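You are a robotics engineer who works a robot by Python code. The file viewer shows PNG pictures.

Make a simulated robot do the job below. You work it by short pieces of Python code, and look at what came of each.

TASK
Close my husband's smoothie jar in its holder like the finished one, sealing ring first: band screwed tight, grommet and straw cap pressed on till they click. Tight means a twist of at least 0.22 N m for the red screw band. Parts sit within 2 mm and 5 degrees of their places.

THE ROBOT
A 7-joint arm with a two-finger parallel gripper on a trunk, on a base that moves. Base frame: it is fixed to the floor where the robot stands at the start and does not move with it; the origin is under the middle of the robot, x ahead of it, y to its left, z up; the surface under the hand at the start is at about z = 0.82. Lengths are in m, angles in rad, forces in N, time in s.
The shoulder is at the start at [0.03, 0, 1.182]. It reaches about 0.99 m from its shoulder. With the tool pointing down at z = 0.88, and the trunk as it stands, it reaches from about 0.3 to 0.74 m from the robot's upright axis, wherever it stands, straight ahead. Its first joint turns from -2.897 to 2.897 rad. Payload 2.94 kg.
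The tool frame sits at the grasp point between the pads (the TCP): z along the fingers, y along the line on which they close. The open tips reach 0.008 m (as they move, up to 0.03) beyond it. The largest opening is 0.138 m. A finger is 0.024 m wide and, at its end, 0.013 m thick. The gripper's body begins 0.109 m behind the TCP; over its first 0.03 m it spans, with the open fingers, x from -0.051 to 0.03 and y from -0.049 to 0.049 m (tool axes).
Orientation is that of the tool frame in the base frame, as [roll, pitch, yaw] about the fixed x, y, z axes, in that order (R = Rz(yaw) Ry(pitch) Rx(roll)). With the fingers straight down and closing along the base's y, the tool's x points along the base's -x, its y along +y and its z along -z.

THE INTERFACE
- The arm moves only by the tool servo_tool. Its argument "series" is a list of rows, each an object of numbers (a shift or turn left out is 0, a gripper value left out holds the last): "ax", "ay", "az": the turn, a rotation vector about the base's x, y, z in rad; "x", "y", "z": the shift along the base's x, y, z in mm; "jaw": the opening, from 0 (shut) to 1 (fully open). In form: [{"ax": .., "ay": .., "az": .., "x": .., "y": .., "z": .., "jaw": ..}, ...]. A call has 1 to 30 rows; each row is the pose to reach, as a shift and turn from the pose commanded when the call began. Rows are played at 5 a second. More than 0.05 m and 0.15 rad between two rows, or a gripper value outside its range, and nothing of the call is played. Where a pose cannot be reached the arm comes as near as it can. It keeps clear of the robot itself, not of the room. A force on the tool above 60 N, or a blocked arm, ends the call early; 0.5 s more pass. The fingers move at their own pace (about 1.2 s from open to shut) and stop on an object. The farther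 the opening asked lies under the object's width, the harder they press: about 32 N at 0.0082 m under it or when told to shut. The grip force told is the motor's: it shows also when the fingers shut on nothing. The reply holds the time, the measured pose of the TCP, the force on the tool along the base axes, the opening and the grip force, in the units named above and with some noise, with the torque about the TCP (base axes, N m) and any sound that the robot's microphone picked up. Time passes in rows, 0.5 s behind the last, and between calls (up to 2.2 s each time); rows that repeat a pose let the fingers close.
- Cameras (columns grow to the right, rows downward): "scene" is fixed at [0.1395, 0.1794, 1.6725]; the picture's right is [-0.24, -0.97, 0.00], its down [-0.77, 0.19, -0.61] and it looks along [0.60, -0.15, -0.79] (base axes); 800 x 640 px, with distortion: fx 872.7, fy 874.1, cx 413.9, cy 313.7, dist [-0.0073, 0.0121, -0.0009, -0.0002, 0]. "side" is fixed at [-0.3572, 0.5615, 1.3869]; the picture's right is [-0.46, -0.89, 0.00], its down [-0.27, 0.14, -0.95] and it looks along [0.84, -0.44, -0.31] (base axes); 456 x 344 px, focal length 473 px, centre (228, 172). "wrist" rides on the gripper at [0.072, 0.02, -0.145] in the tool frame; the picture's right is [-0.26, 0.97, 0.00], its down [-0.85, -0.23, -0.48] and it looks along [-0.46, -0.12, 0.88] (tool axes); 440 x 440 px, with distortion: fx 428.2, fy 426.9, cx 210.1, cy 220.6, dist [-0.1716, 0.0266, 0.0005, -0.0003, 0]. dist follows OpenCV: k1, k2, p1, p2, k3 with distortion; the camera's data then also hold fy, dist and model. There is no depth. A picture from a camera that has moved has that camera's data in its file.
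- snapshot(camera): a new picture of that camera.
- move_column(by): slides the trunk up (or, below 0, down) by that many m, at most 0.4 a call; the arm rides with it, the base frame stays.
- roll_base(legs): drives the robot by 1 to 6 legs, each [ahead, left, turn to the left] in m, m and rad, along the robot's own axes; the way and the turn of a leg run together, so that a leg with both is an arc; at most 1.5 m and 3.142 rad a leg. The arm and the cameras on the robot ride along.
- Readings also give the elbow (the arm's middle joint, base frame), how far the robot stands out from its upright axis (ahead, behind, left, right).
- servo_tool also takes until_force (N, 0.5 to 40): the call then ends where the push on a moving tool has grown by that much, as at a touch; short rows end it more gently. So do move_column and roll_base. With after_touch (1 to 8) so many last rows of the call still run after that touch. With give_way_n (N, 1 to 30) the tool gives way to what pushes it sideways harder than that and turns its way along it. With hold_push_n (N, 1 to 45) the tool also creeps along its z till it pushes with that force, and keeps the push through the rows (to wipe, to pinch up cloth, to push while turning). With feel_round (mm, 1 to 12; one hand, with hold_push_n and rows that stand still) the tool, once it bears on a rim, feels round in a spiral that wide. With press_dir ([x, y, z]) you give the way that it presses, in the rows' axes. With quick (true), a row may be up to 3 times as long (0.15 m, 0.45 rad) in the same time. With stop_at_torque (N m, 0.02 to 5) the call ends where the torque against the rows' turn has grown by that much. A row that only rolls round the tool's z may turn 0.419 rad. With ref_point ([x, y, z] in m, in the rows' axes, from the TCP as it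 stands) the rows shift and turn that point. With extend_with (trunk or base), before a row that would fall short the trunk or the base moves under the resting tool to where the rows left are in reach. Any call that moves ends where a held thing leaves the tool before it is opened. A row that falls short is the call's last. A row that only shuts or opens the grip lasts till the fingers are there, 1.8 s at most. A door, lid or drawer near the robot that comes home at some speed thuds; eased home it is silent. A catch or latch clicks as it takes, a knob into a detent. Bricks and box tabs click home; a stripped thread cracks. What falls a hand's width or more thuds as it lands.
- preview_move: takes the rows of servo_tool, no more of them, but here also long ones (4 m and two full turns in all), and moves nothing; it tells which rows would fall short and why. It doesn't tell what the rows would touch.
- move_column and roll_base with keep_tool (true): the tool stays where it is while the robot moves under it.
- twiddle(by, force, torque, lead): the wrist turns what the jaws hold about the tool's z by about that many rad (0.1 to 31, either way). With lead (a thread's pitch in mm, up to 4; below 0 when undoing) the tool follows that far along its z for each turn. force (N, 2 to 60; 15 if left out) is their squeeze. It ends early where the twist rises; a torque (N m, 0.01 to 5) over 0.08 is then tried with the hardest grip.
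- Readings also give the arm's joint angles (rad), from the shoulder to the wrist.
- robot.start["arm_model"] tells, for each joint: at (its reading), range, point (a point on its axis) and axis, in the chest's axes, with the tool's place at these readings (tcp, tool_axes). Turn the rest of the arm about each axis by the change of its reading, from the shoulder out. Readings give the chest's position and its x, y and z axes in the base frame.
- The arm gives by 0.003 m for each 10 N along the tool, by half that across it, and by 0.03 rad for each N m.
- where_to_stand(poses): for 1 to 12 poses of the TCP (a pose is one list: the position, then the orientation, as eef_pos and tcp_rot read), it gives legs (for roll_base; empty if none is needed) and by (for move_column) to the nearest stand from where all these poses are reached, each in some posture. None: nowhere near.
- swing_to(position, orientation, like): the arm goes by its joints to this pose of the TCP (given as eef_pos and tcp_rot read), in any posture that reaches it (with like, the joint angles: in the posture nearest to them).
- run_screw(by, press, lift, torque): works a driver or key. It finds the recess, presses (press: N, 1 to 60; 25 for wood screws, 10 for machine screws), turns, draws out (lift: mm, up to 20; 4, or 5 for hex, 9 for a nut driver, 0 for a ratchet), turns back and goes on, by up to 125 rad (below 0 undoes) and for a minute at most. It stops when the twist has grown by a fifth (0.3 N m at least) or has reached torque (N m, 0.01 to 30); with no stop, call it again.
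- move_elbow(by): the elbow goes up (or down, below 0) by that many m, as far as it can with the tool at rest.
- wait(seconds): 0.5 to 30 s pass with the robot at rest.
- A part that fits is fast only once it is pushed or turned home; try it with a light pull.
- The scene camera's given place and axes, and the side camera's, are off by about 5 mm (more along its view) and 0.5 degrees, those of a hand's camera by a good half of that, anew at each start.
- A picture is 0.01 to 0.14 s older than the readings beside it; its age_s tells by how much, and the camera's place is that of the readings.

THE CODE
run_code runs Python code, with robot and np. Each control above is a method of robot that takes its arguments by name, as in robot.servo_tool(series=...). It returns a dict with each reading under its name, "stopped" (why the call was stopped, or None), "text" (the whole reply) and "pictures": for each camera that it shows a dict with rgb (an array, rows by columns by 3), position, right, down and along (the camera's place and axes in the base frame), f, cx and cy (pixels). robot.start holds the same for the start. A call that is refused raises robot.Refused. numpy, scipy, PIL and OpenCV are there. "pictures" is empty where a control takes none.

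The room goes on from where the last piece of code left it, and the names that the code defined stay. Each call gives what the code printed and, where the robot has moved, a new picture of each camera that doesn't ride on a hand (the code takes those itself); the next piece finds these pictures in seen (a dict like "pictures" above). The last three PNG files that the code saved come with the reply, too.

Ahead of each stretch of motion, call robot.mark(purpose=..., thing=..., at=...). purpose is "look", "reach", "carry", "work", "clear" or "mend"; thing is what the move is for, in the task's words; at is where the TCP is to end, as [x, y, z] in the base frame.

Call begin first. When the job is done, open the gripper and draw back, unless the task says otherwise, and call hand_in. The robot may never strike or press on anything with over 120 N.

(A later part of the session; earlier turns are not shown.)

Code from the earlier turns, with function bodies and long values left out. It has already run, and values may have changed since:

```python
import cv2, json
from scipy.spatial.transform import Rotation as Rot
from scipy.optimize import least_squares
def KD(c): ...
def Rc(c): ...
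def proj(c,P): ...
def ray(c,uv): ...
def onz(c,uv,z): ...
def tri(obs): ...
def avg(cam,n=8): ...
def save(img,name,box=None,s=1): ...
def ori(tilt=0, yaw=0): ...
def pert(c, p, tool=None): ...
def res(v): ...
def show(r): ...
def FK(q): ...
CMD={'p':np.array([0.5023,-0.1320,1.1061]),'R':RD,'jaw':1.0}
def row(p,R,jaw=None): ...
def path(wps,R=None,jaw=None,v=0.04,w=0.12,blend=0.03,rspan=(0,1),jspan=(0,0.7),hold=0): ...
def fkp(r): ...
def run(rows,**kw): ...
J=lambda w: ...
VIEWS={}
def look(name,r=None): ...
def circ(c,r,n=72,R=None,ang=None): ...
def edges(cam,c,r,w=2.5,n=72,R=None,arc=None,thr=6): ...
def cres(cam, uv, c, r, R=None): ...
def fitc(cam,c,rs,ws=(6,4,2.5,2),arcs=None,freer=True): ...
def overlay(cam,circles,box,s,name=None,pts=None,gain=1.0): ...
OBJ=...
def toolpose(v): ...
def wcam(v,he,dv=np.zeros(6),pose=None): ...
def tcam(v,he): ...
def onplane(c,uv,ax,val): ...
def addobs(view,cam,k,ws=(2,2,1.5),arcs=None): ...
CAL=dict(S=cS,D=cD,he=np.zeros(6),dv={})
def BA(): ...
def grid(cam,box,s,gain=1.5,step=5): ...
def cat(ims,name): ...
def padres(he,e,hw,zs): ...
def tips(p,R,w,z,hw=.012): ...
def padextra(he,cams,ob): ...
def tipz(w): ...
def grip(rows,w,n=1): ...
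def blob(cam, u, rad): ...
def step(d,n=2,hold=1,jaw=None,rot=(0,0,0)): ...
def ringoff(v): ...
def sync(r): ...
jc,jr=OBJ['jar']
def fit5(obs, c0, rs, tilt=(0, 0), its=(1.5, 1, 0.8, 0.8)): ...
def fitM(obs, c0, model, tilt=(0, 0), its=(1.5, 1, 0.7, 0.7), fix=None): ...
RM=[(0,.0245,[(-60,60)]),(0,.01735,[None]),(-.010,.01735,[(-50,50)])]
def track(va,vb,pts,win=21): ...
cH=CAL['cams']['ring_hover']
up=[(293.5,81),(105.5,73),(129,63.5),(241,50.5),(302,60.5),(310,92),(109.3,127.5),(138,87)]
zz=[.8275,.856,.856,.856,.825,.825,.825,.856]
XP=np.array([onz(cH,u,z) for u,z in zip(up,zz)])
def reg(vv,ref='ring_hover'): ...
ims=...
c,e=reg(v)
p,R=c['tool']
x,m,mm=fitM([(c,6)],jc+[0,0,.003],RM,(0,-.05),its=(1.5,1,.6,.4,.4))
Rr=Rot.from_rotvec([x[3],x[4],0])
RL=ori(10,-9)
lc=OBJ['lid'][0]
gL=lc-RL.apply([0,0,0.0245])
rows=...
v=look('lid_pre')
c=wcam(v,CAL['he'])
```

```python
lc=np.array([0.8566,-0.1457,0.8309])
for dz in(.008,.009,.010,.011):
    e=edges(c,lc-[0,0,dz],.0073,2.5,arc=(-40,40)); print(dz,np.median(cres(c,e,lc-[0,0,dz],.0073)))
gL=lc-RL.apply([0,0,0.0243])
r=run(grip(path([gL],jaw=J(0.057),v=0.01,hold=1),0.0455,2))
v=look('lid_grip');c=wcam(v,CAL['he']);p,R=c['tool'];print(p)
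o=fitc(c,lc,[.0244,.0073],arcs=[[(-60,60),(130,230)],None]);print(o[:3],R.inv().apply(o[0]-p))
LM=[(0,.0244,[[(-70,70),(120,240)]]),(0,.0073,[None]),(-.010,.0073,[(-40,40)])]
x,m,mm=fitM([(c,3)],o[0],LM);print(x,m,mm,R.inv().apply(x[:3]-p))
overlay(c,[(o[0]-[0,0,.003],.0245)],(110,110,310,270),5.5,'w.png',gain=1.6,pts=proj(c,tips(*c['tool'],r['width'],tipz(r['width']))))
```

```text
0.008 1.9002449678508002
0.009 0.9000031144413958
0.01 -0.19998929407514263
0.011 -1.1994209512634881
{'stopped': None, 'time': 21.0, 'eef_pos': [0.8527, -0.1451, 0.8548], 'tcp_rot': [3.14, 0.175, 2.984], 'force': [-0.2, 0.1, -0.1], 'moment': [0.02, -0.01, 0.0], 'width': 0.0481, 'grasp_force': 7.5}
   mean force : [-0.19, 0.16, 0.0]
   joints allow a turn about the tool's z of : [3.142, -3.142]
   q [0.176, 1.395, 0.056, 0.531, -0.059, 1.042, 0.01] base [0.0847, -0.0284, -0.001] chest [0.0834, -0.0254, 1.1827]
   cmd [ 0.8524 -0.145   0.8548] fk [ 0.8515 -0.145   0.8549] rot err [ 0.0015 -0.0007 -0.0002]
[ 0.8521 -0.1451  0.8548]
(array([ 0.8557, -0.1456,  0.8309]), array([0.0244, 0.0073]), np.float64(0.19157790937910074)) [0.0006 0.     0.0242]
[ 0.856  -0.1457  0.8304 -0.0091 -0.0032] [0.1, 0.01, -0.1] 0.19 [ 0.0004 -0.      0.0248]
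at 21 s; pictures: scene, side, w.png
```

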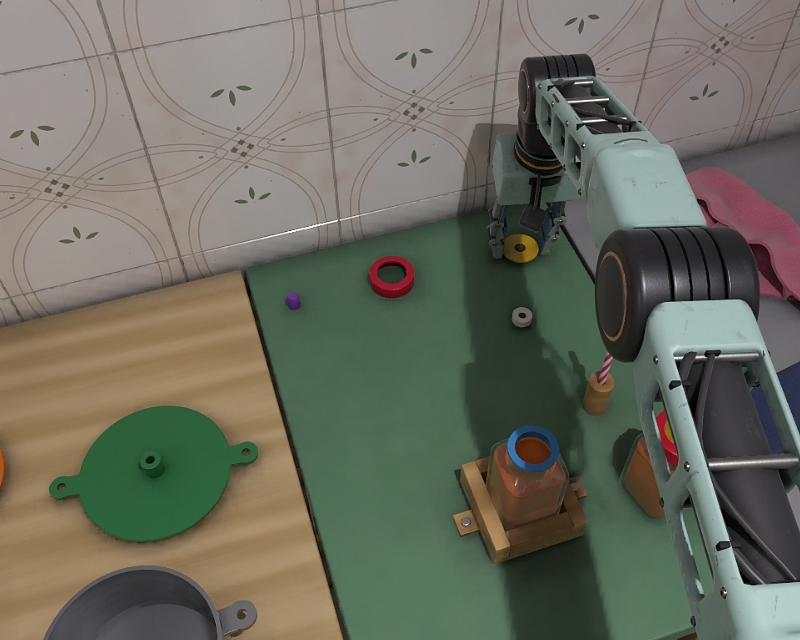

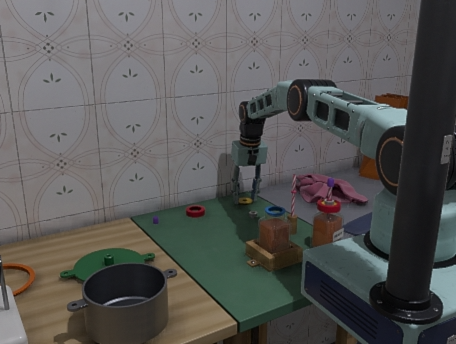

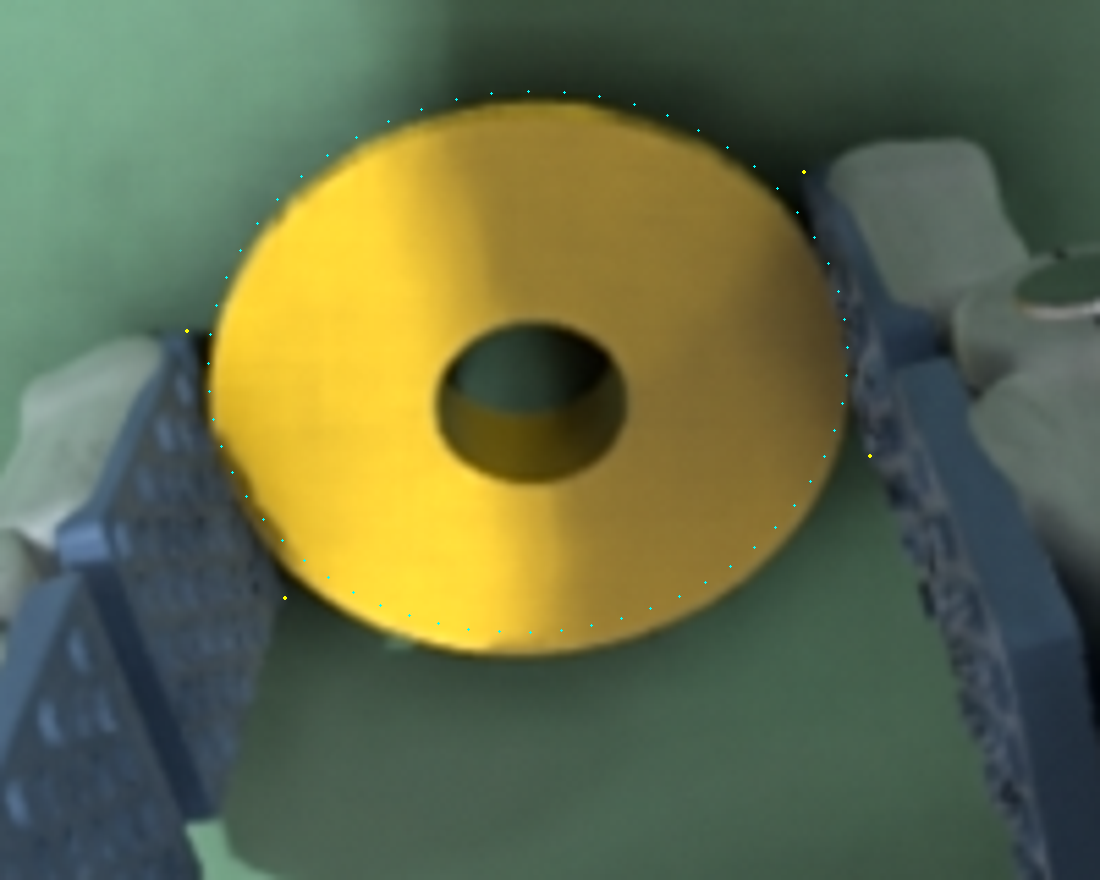

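```python
cs=pert(v['S'],CAL['S'])
print(fitc(cs,jc+[0,0,.0026],[.0245,.01735],ws=(2,1.5))[:3])
LT=np.array([0.0005,0,0.0244])
hL=np.array([0.5123,-0.0303,0.9635])-RL.apply(LT)
robot.mark(purpose='carry',thing='yellow lid',at=[float(x) for x in hL-[0,0,.01]])
rows=path([gL+[-0.012,0,0.07],[0.66,-0.04,1.015],hL+[0,0,0.028],hL],v=0.036,blend=0.05,hold=3)
print(robot.preview_move(series=rows)['text'])
r=run(rows)
v=look('lid_hover');c=wcam(v,CAL['he']);p,R=c['tool'];print(p)
x,m,mm=fitM([(c,3)],p+R.apply(LT),LM);print(x,m,mm,R.inv().apply(x[:3]-p))
overlay(c,[(jc+[0,0,.0026],.0245),(jc+[0,0,.0026],.01735)],(60,0,380,280),3.5,'w.png',gain=1.5,pts=proj(c,XP))
overlay(pert(v['D'],CAL['D']),[],(250,187,300,227),20,'a.png',gain=1.8)
overlay(pert(v['S'],CAL['S']),[],(490,400,580,490),10,'b.png',gain=1.6)
```

```text
(array([ 0.5121, -0.0305,  0.9485]), array([0.0245, 0.0173]), np.float64(0.10479263064632377))
every row is in reach
{'stopped': None, 'time': 25.3, 'eef_pos': [0.5082, -0.0296, 0.9861], 'tcp_rot': [3.14, 0.175, 2.984], 'force': [-0.1, 0.4, 0.5], 'moment': [-0.05, 0.0, 0.02], 'width': 0.0481, 'grasp_force': 7.2}
   mean force : [0.01, -0.11, -0.32]
   joints allow a turn about the tool's z of : [3.84, -4.189]
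   q [0.014, 0.244, 0.026, 2.29, -0.082, 0.435, 0.239] base [0.0847, -0.0284, -0.001] chest [0.0835, -0.0254, 1.1827]
   cmd [ 0.5086 -0.0297  0.9876] fk [ 0.5087 -0.0292  0.9882] rot err [ 0.0015 -0.0007 -0.0002]
[ 0.5085 -0.0294  0.9872]
[ 0.5122 -0.0299  0.9628 -0.0207 -0.014 ] [0.11, 0.1, -0.12] 0.29 [0.0005 0.     0.0246]
at 25 s; pictures: scene, side, w.png, a.png, b.png
```

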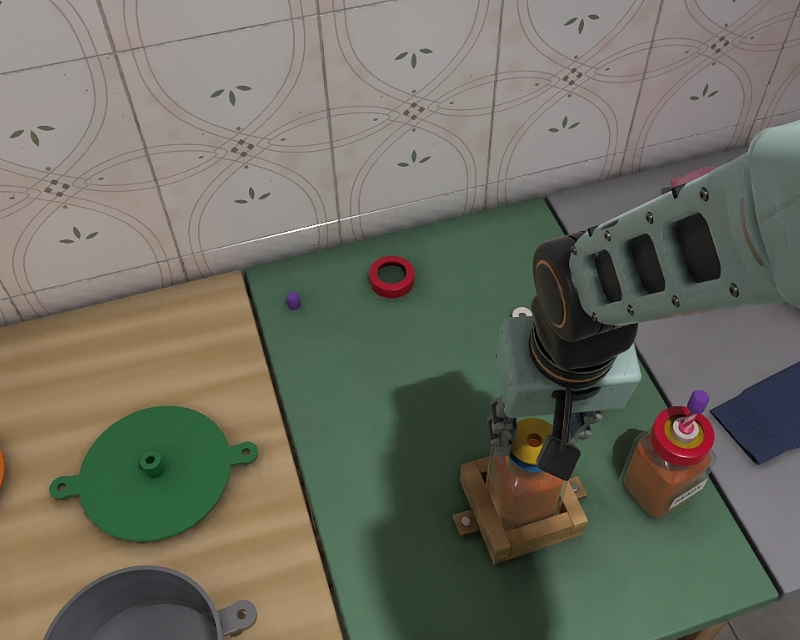

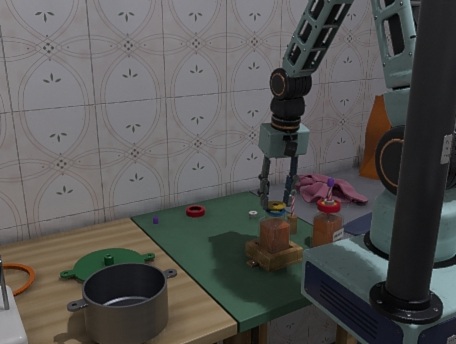

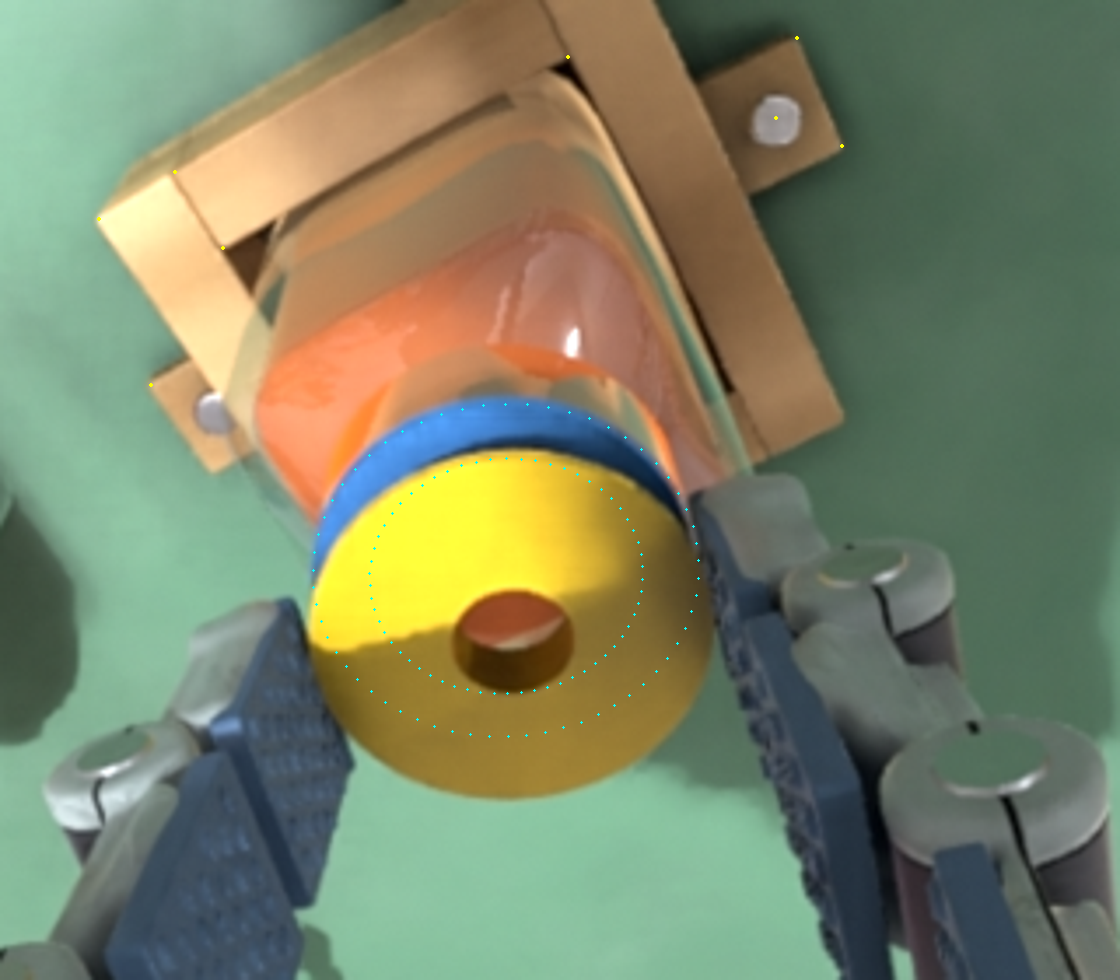

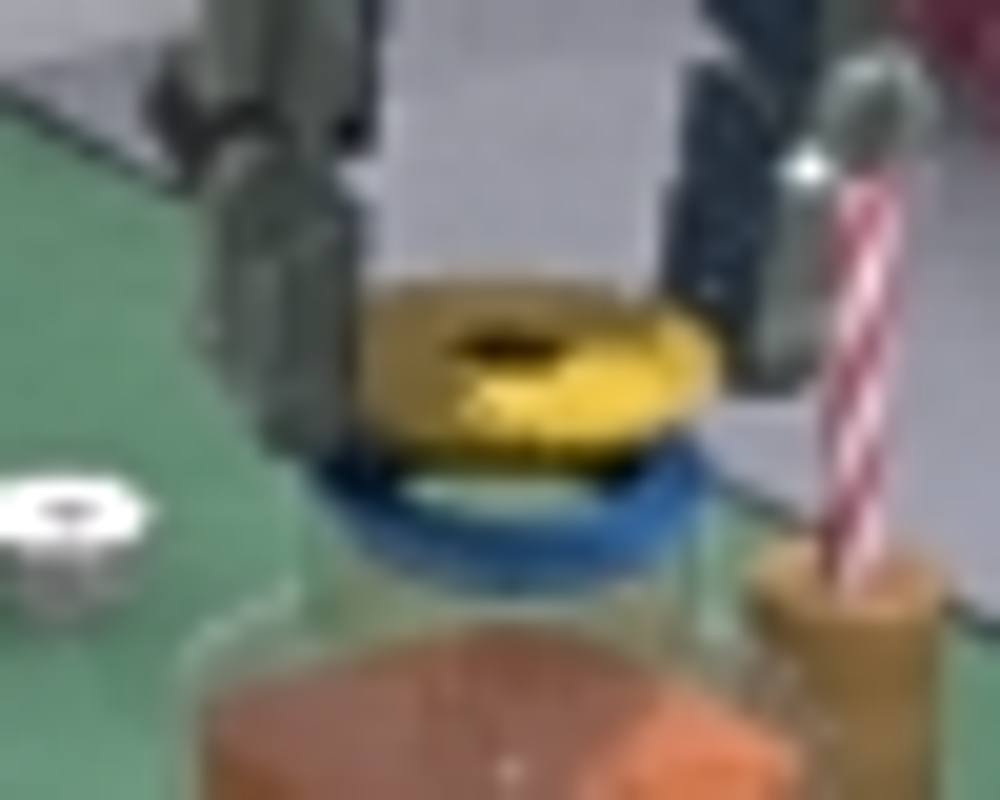

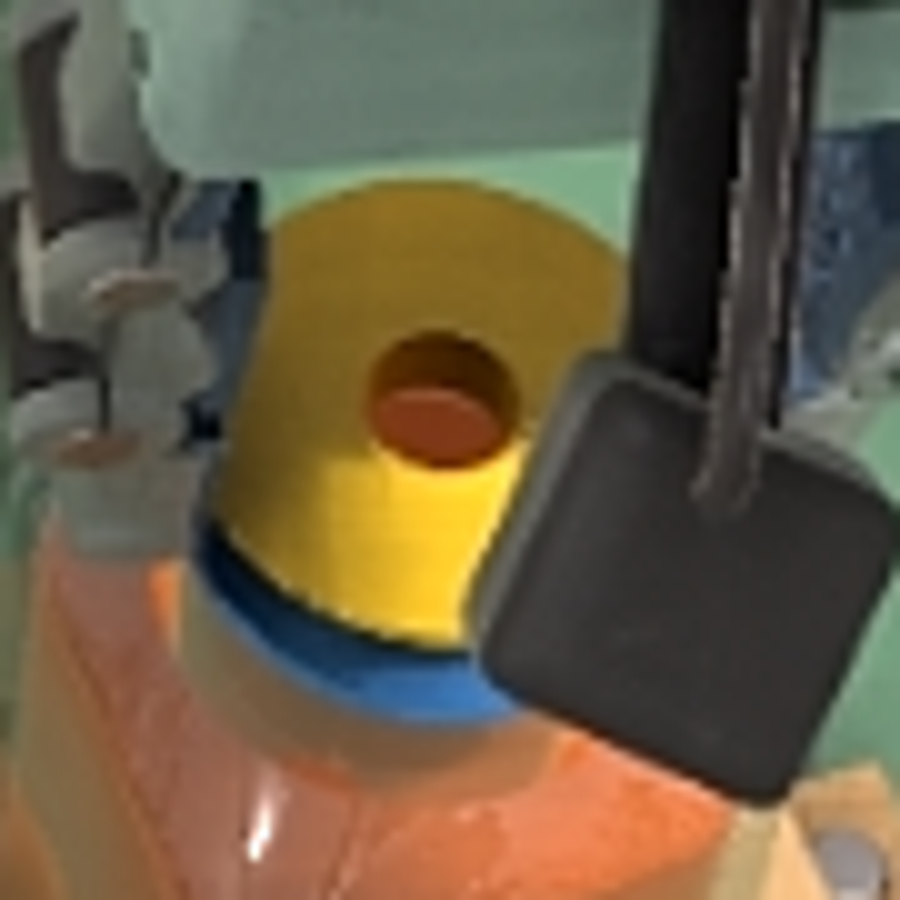

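```python
cs=pert(v['S'],CAL['S'])
b=fitc(c,jc,[.0245],ws=(2.5,1.5),arcs=[(110,250)],freer=False);print('ring foot wrist',b[:3])
for z in(0.9623,0.9628,0.9633):
    a=fitc(c,[.5122,-.0299,z],[.0244,.0073],ws=(2.5,1.5),arcs=[[(-70,70)],None]);d=fitc(cs,[.5122,-.0299,z],[.0244,.0073],ws=(1.5,1.2),arcs=[[(5,70)],[(-50,230)]],freer=False)
    print(z,'W',a[:3],'S',d[:3])
```

```text
ring foot wrist (array([ 0.5125, -0.0306,  0.9459]), array([0.0245]), np.float64(0.11372963780780271))
0.9623 W (array([ 0.5127, -0.0301,  0.9623]), array([0.0243, 0.0073]), np.float64(0.07761243162300802)) S (array([ 0.5124, -0.0301,  0.9623]), array([0.0244, 0.0073]), np.float64(0.11077007835138247))
0.9628 W (array([ 0.5124, -0.03  ,  0.9628]), array([0.0242, 0.0073]), np.float64(0.0812593079473801)) S (array([ 0.5121, -0.0299,  0.9628]), array([0.0244, 0.0073]), np.float64(0.11192730310904736))
0.9633 W (array([ 0.5121, -0.0299,  0.9633]), array([0.0241, 0.0073]), np.float64(0.08618661834366206)) S (array([ 0.5119, -0.0298,  0.9633]), array([0.0244, 0.0073]), np.float64(0.10884339521852626))
at 25 s; pictures: none, as the robot has not moved
```

```python
p_before=CMD['p'].copy()
rows=[dict(x=0.0,y=-0.55,z=z) for z in(-1,-2,-2.8,-3.5,-4.2,-5,-6,-7,-8,-9,-10,-11,-12)]
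r=run(rows,until_force=3)
if r['stopped']: CMD['p'][2]=(fkp(r)[0][2]+r['eef_pos'][2])/2
v=look('lid_in');c=wcam(v,CAL['he']);p,R=c['tool'];print(p)
x,m,mm=fitM([(c,4)],p+R.apply(LT),LM);print(x,m,mm,R.inv().apply(x[:3]-p))
overlay(c,[],(110,100,310,270),5,'w.png',gain=1.4)
overlay(pert(v['D'],CAL['D']),[],(250,187,300,227),20,'a.png',gain=1.8)
```

```text
{'stopped': None, 'time': 28.2, 'eef_pos': [0.5069, -0.0301, 0.9783], 'tcp_rot': [3.14, 0.176, 2.984], 'force': [-0.6, 0.2, 2.5], 'moment': [-0.01, 0.01, 0.03], 'width': 0.0481, 'grasp_force': 7.4}
   joints allow a turn about the tool's z of : [3.84, -4.189]
   q [0.012, 0.271, 0.023, 2.297, -0.086, 0.401, 0.241] base [0.0847, -0.0284, -0.001] chest [0.0832, -0.0254, 1.1827]
   cmd [ 0.5086 -0.0303  0.9756] fk [ 0.5084 -0.0293  0.9772] rot err [ 0.0013 -0.0017 -0.0002]
[ 0.5076 -0.0297  0.9778]
[ 0.5114 -0.0303  0.9534 -0.016  -0.0099] [0.13, 0.08, -0.12] 0.21 [0.0005 0.     0.0247]
at 28 s; pictures: scene, side, w.png, a.png
```

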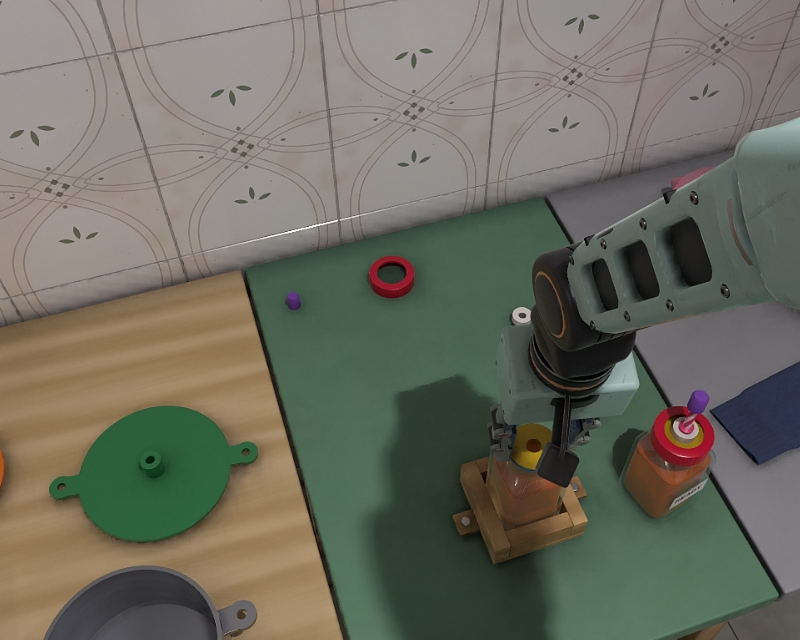

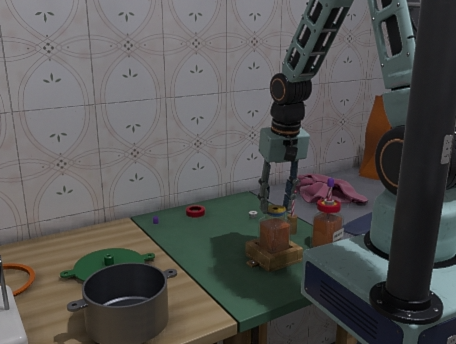

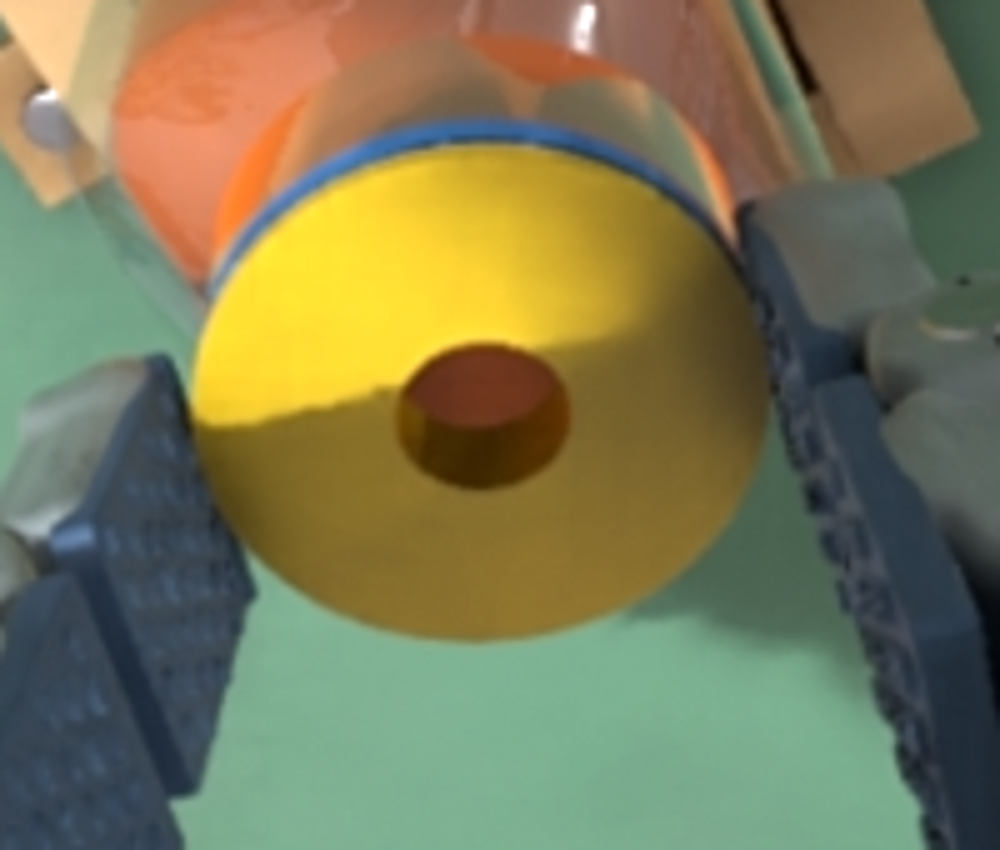

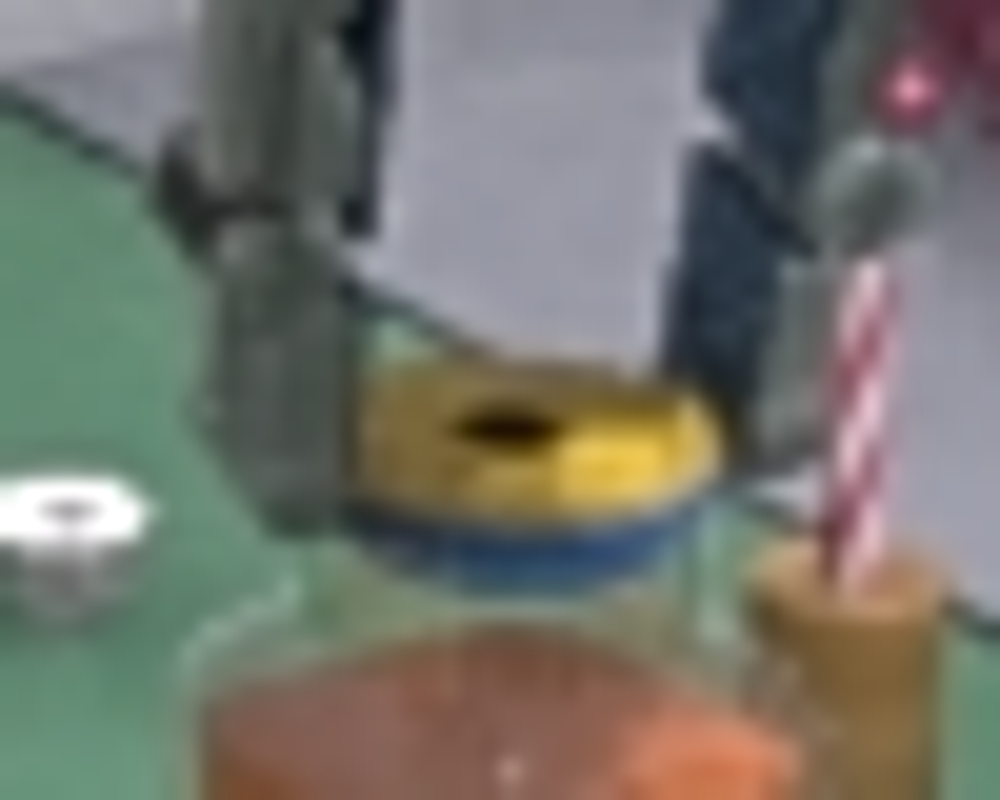

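```python
robot.mark(purpose='clear',thing='yellow lid',at=[0.5086,-0.0303,0.978])
r=run([dict(z=1.2,jaw=J(0.052)),dict(z=2.5,jaw=J(0.064))])
v=look('lid_rel');c=wcam(v,CAL['he']);p,R=c['tool'];print(p)
x,m,mm=fitM([(c,5)],[.5122,-.0304,.9515],LM);print(x,m,mm)
print(fitc(c,jc,[.0245],ws=(2.5,1.5),arcs=[(110,250)],freer=False)[:3])
overlay(c,[],(110,100,310,270),5,'w.png',gain=1.4)
overlay(pert(v['D'],CAL['D']),[],(250,187,300,227),20,'a.png',gain=1.8)
vg=VIEWS['ring_grip'];overlay(vg['W'],[],(140,310,290,440),7,'b.png',gain=2)
```

```text
{'stopped': None, 'time': 29.0, 'eef_pos': [0.5079, -0.0312, 0.9786], 'tcp_rot': [3.14, 0.176, 2.984], 'force': [0.2, -0.4, 0.7], 'moment': [-0.01, 0.03, -0.03], 'width': 0.0636, 'grasp_force': 0.1}
   joints allow a turn about the tool's z of : [3.84, -4.189]
   q [0.014, 0.265, 0.024, 2.299, -0.086, 0.405, 0.241] base [0.0847, -0.0284, -0.001] chest [0.0835, -0.0254, 1.1827]
   cmd [ 0.5086 -0.0303  0.9781] fk [ 0.5077 -0.0298  0.9789] rot err [ 0.0013 -0.0017 -0.0002]
[ 0.5078 -0.0305  0.9787]
[ 0.5119 -0.0311  0.9518 -0.0065 -0.0088] [0.29, -0.01, -0.19] 0.22
(array([ 0.5126, -0.031 ,  0.9459]), array([0.0245]), np.float64(0.294156490255395))
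at 29 s; pictures: scene, side, w.png, a.png, b.png
```

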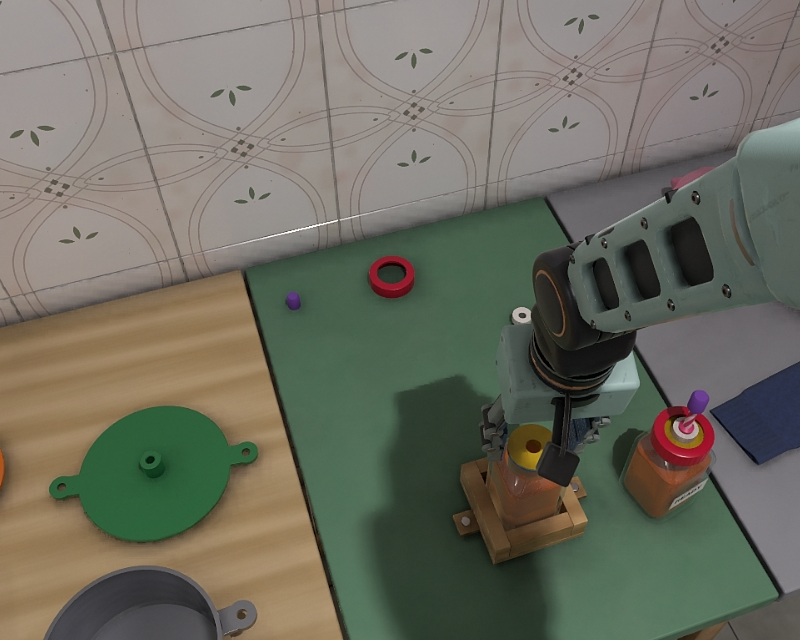

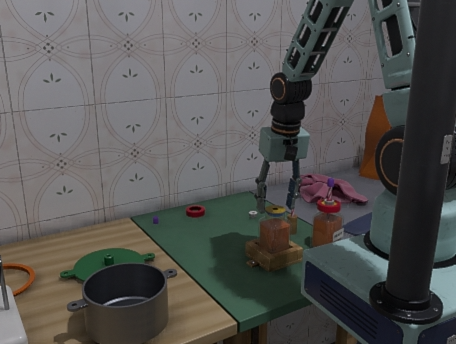

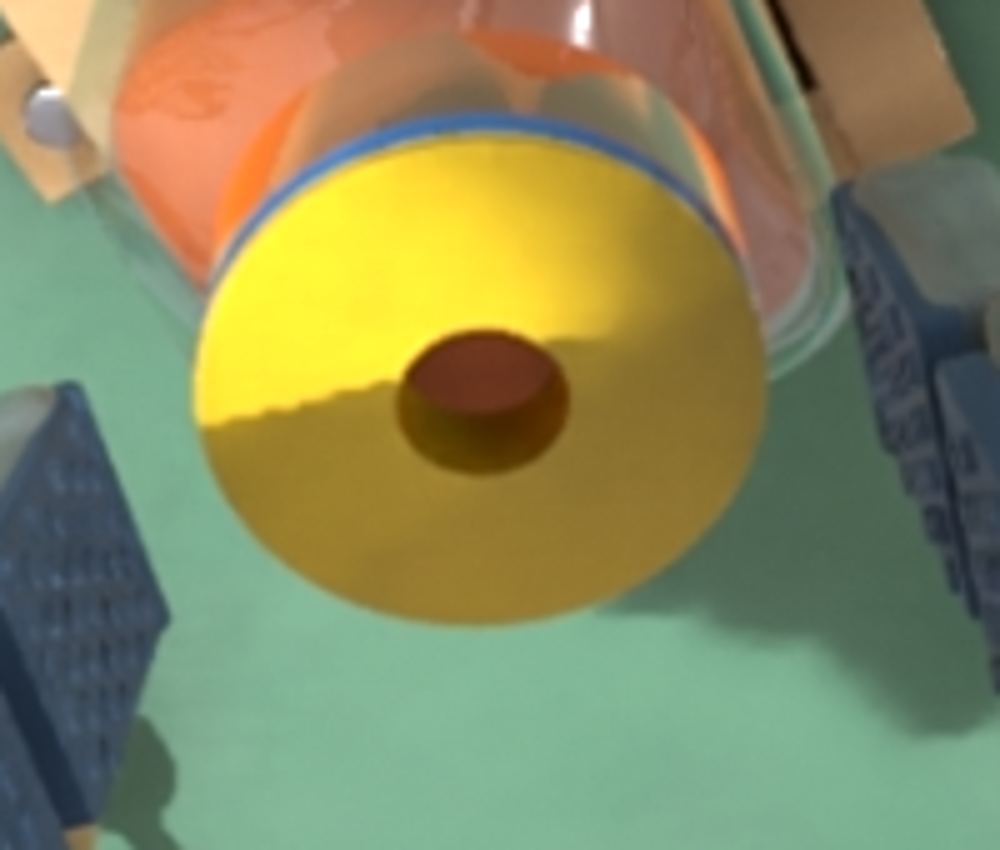

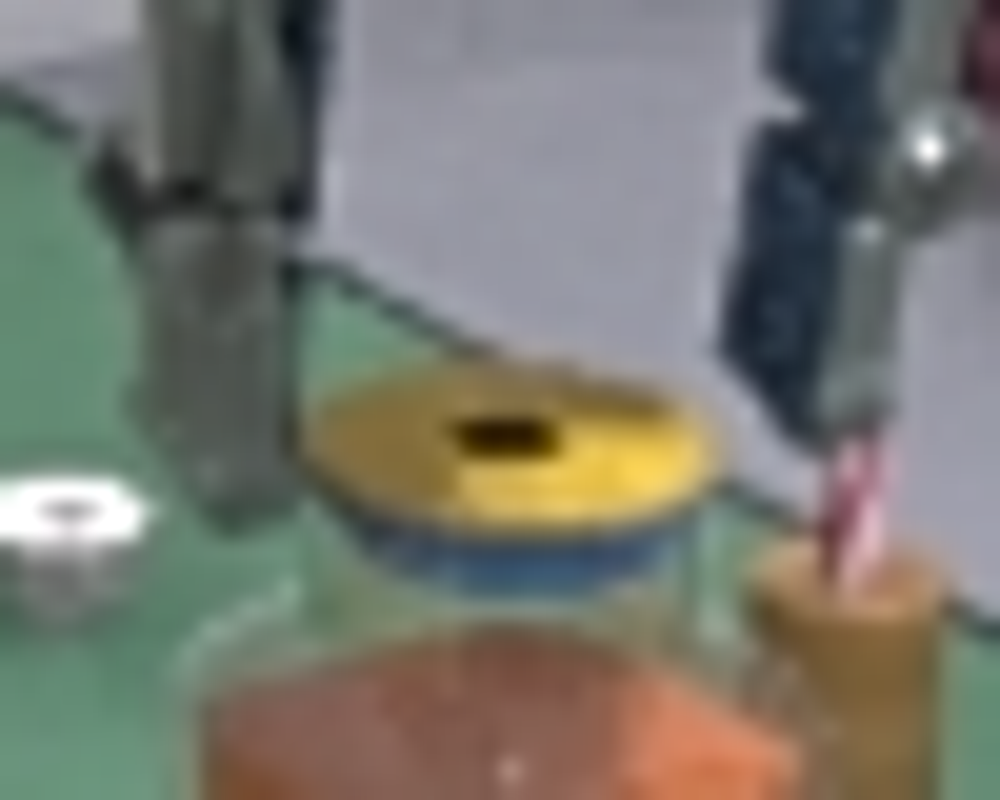

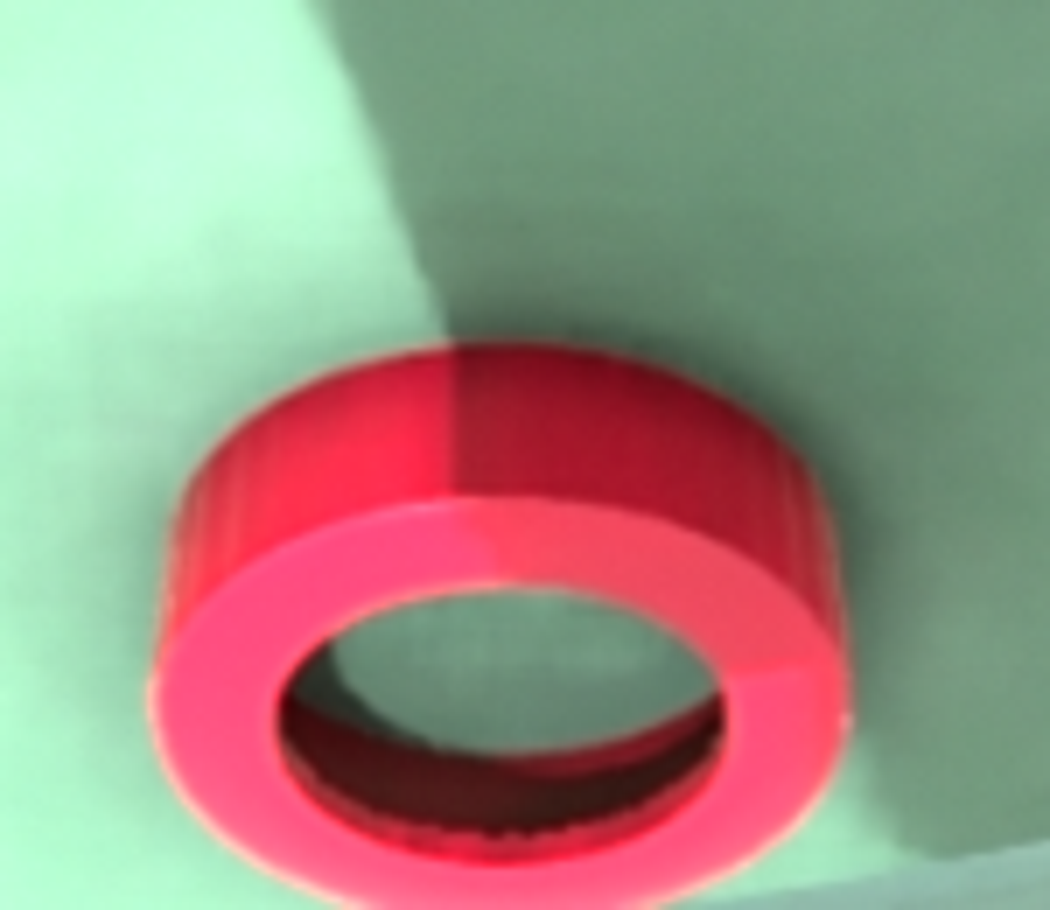

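```python
RB=ori(8,4)
bc=OBJ['band'][0]
gB=bc-[0,0,0.006]-RB.apply([0,0,0.0230]);print(gB)
robot.mark(purpose='reach',thing='red screw band',at=[float(x) for x in gB])
rows=path([CMD['p']+[0,0,0.048],[0.63,-0.01,1.02],gB+[-0.012,0,0.08],gB+[-0.003,0,0.028]],R=RB,jaw=J(0.07),blend=0.05,rspan=(0.15,0.8),hold=1)
print(robot.preview_move(series=rows)['text'],robot.preview_move(series=[row(gB,RB)])['text'])
r=run(rows)
v=look('band_pre');c=wcam(v,CAL['he']);print(c['tool'][0])
o=fitc(c,bc,OBJ['band'][1],arcs=[[(-80,80)],None]);print(o[:3])
cs=pert(v['S'],CAL['S'])
print('lid',fitc(cs,[.5122,-.0302,.9517],[.0244,.0073],ws=(1.5,1.2),arcs=[[(-80,80)],None])[:3])
overlay(c,[(o[0]-[0,0,.017],.0285),(o[0]-[0,0,.017],.0255)],(100,70,320,260),5,'w.png',gain=1.8)
overlay(cs,[],(490,410,580,500),10,'a.png',gain=1.5)
```

```text
[0.8483 0.0273 0.854 ]
every row is in reach every row is in reach
{'stopped': None, 'time': 32.4, 'eef_pos': [0.8444, 0.0294, 0.8837], 'tcp_rot': [-3.139, 0.138, -3.071], 'force': [0.4, 0.1, 0.6], 'moment': [0.02, 0.02, -0.03], 'width': 0.0696, 'grasp_force': 0.1}
   joints allow a turn about the tool's z of : [3.142, -3.142]
   q [-0.04, 1.309, 0.113, 0.625, -0.126, 1.075, 0.045] base [0.0847, -0.0284, -0.001] chest [0.0835, -0.0254, 1.1828]
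   cmd [0.8453 0.0273 0.882 ] fk [0.8446 0.028  0.8825] rot err [-0.0027  0.0014  0.0004]
[0.8445 0.0287 0.8831]
(array([0.8516, 0.027 , 0.8372]), array([0.0282, 0.0188]), np.float64(0.10342296770540346))
lid (array([ 0.5119, -0.0303,  0.9517]), array([0.0243, 0.0073]), np.float64(0.08911064849961592))
at 32 s; pictures: scene, side, w.png, a.png
```

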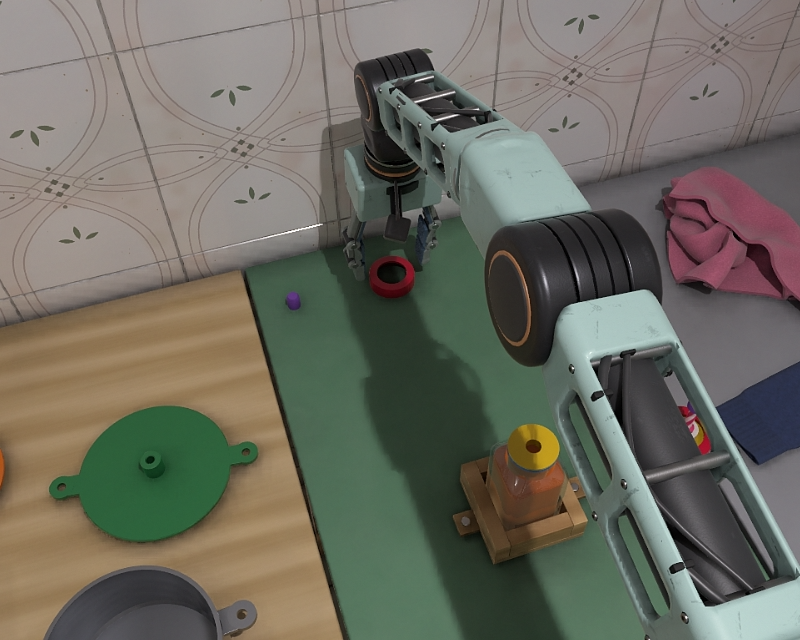

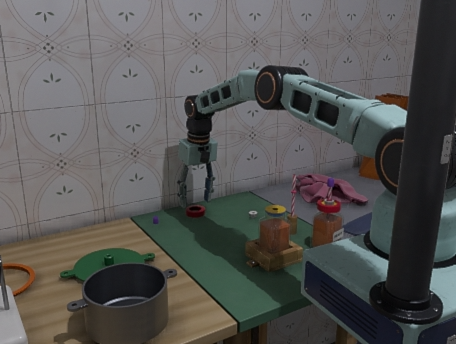

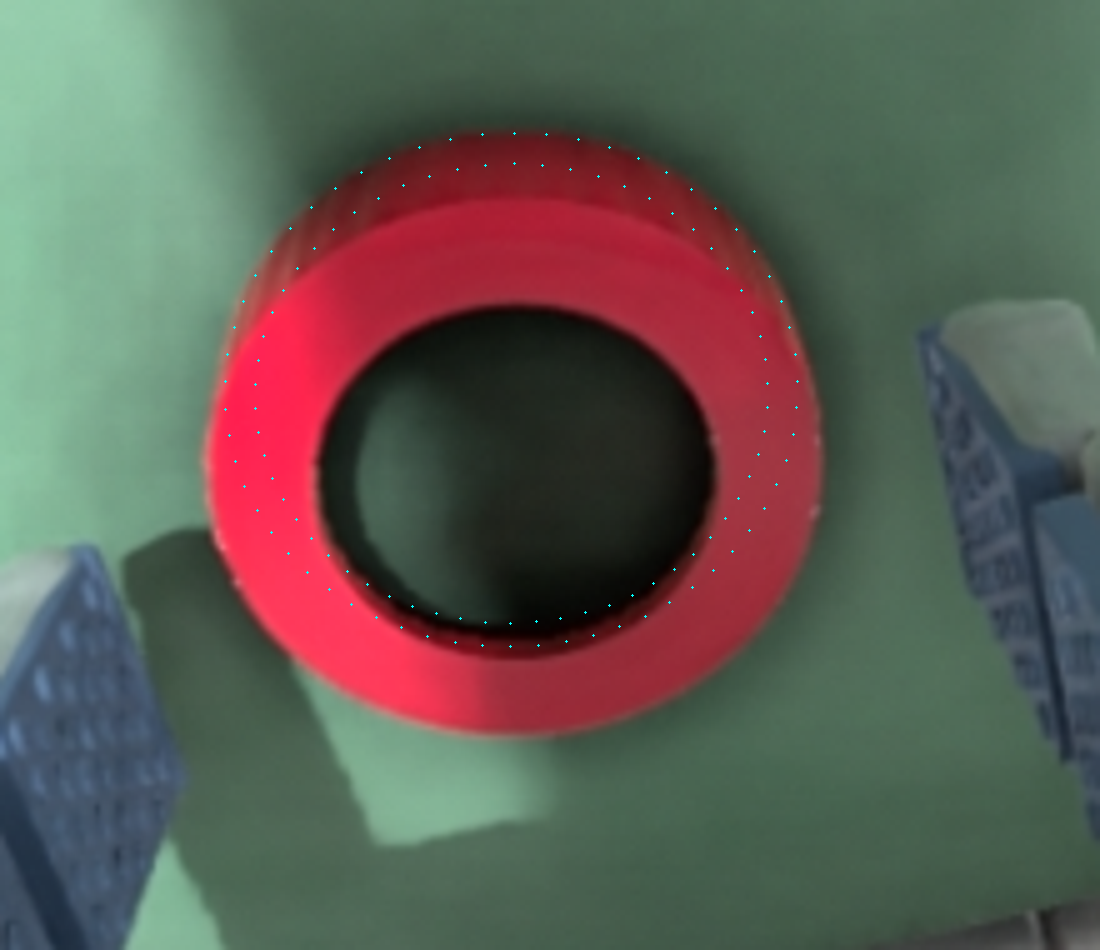

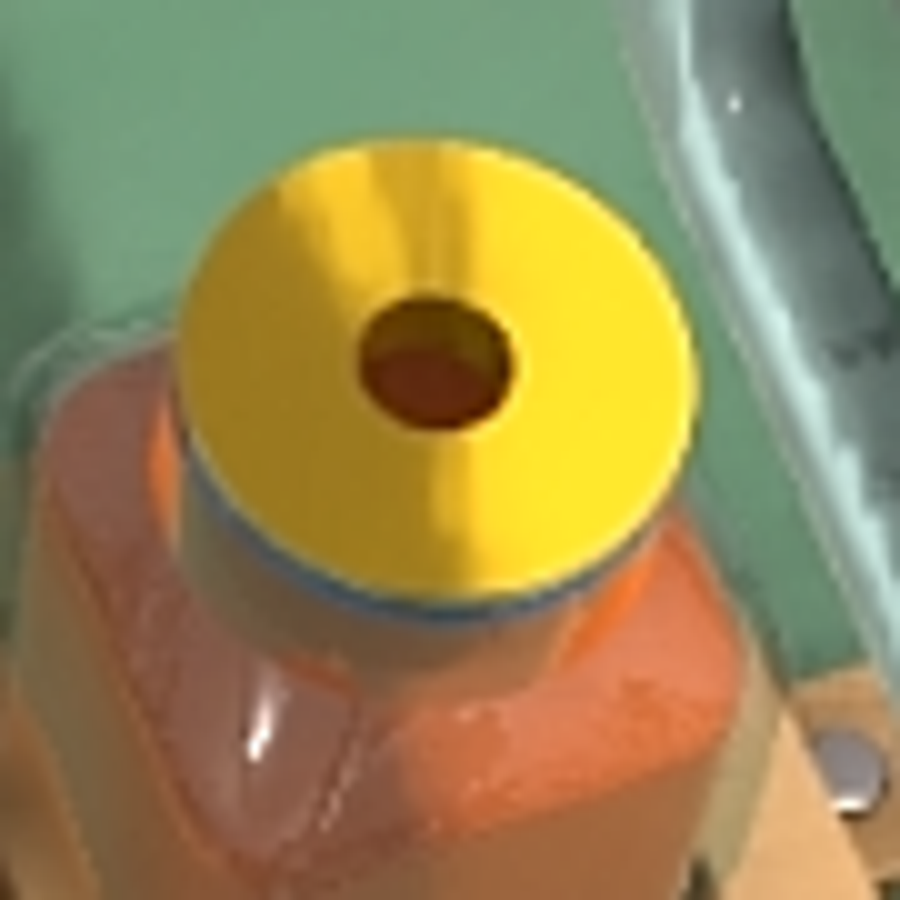

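```python
bc=np.array([0.8515,0.0270,0.8372])
gB=bc-[0,0,0.006]-RB.apply([0,0,0.0230])
r=run(grip(path([gB],jaw=J(0.066),v=0.012,hold=1),0.052,2))
v=look('band_grip');c=wcam(v,CAL['he']);p,R=c['tool'];print(p)
o=fitc(c,bc,[.0283,.0188],arcs=[[(-60,60)],None]);print(o[:3],R.inv().apply(o[0]-p))
BM=[(0,.0283,[[(-60,60),(130,230)]]),(0,.0188,[None]),(-.017,.0286,[(130,230)])]
x,m,mm=fitM([(c,2.5)],o[0],BM);print(x,m,mm,R.inv().apply(x[:3]-p))
overlay(c,[(o[0]-[0,0,.017],.0286)],(100,100,320,290),5,'w.png',gain=1.6)
```

```text
{'stopped': None, 'time': 34.7, 'eef_pos': [0.8476, 0.0255, 0.8541], 'tcp_rot': [-3.141, 0.138, -3.071], 'force': [-0.5, 0.1, 0.1], 'moment': [-0.04, 0.04, 0.0], 'width': 0.0571, 'grasp_force': 18.5}
   mean force : [-0.26, 0.27, -0.13]
   joints allow a turn about the tool's z of : [3.142, -3.142]
   q [-0.042, 1.388, 0.113, 0.545, -0.124, 1.075, 0.037] base [0.0847, -0.0284, -0.001] chest [0.0835, -0.0254, 1.1828]
   cmd [0.8483 0.0268 0.854 ] fk [0.8485 0.0275 0.8544] rot err [-0.0007  0.0016  0.0007]
[0.8481 0.0265 0.8543]
(array([0.8512, 0.0267, 0.8372]), array([0.0282, 0.0188]), np.float64(0.10060648334710452)) [-0.0008 -0.      0.0173]
[ 0.8509  0.0267  0.8375 -0.0022  0.0007] [0.05, 0.14, -0.05] 0.16 [-0.0005  0.0001  0.017 ]
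at 35 s; pictures: scene, side, w.png
```

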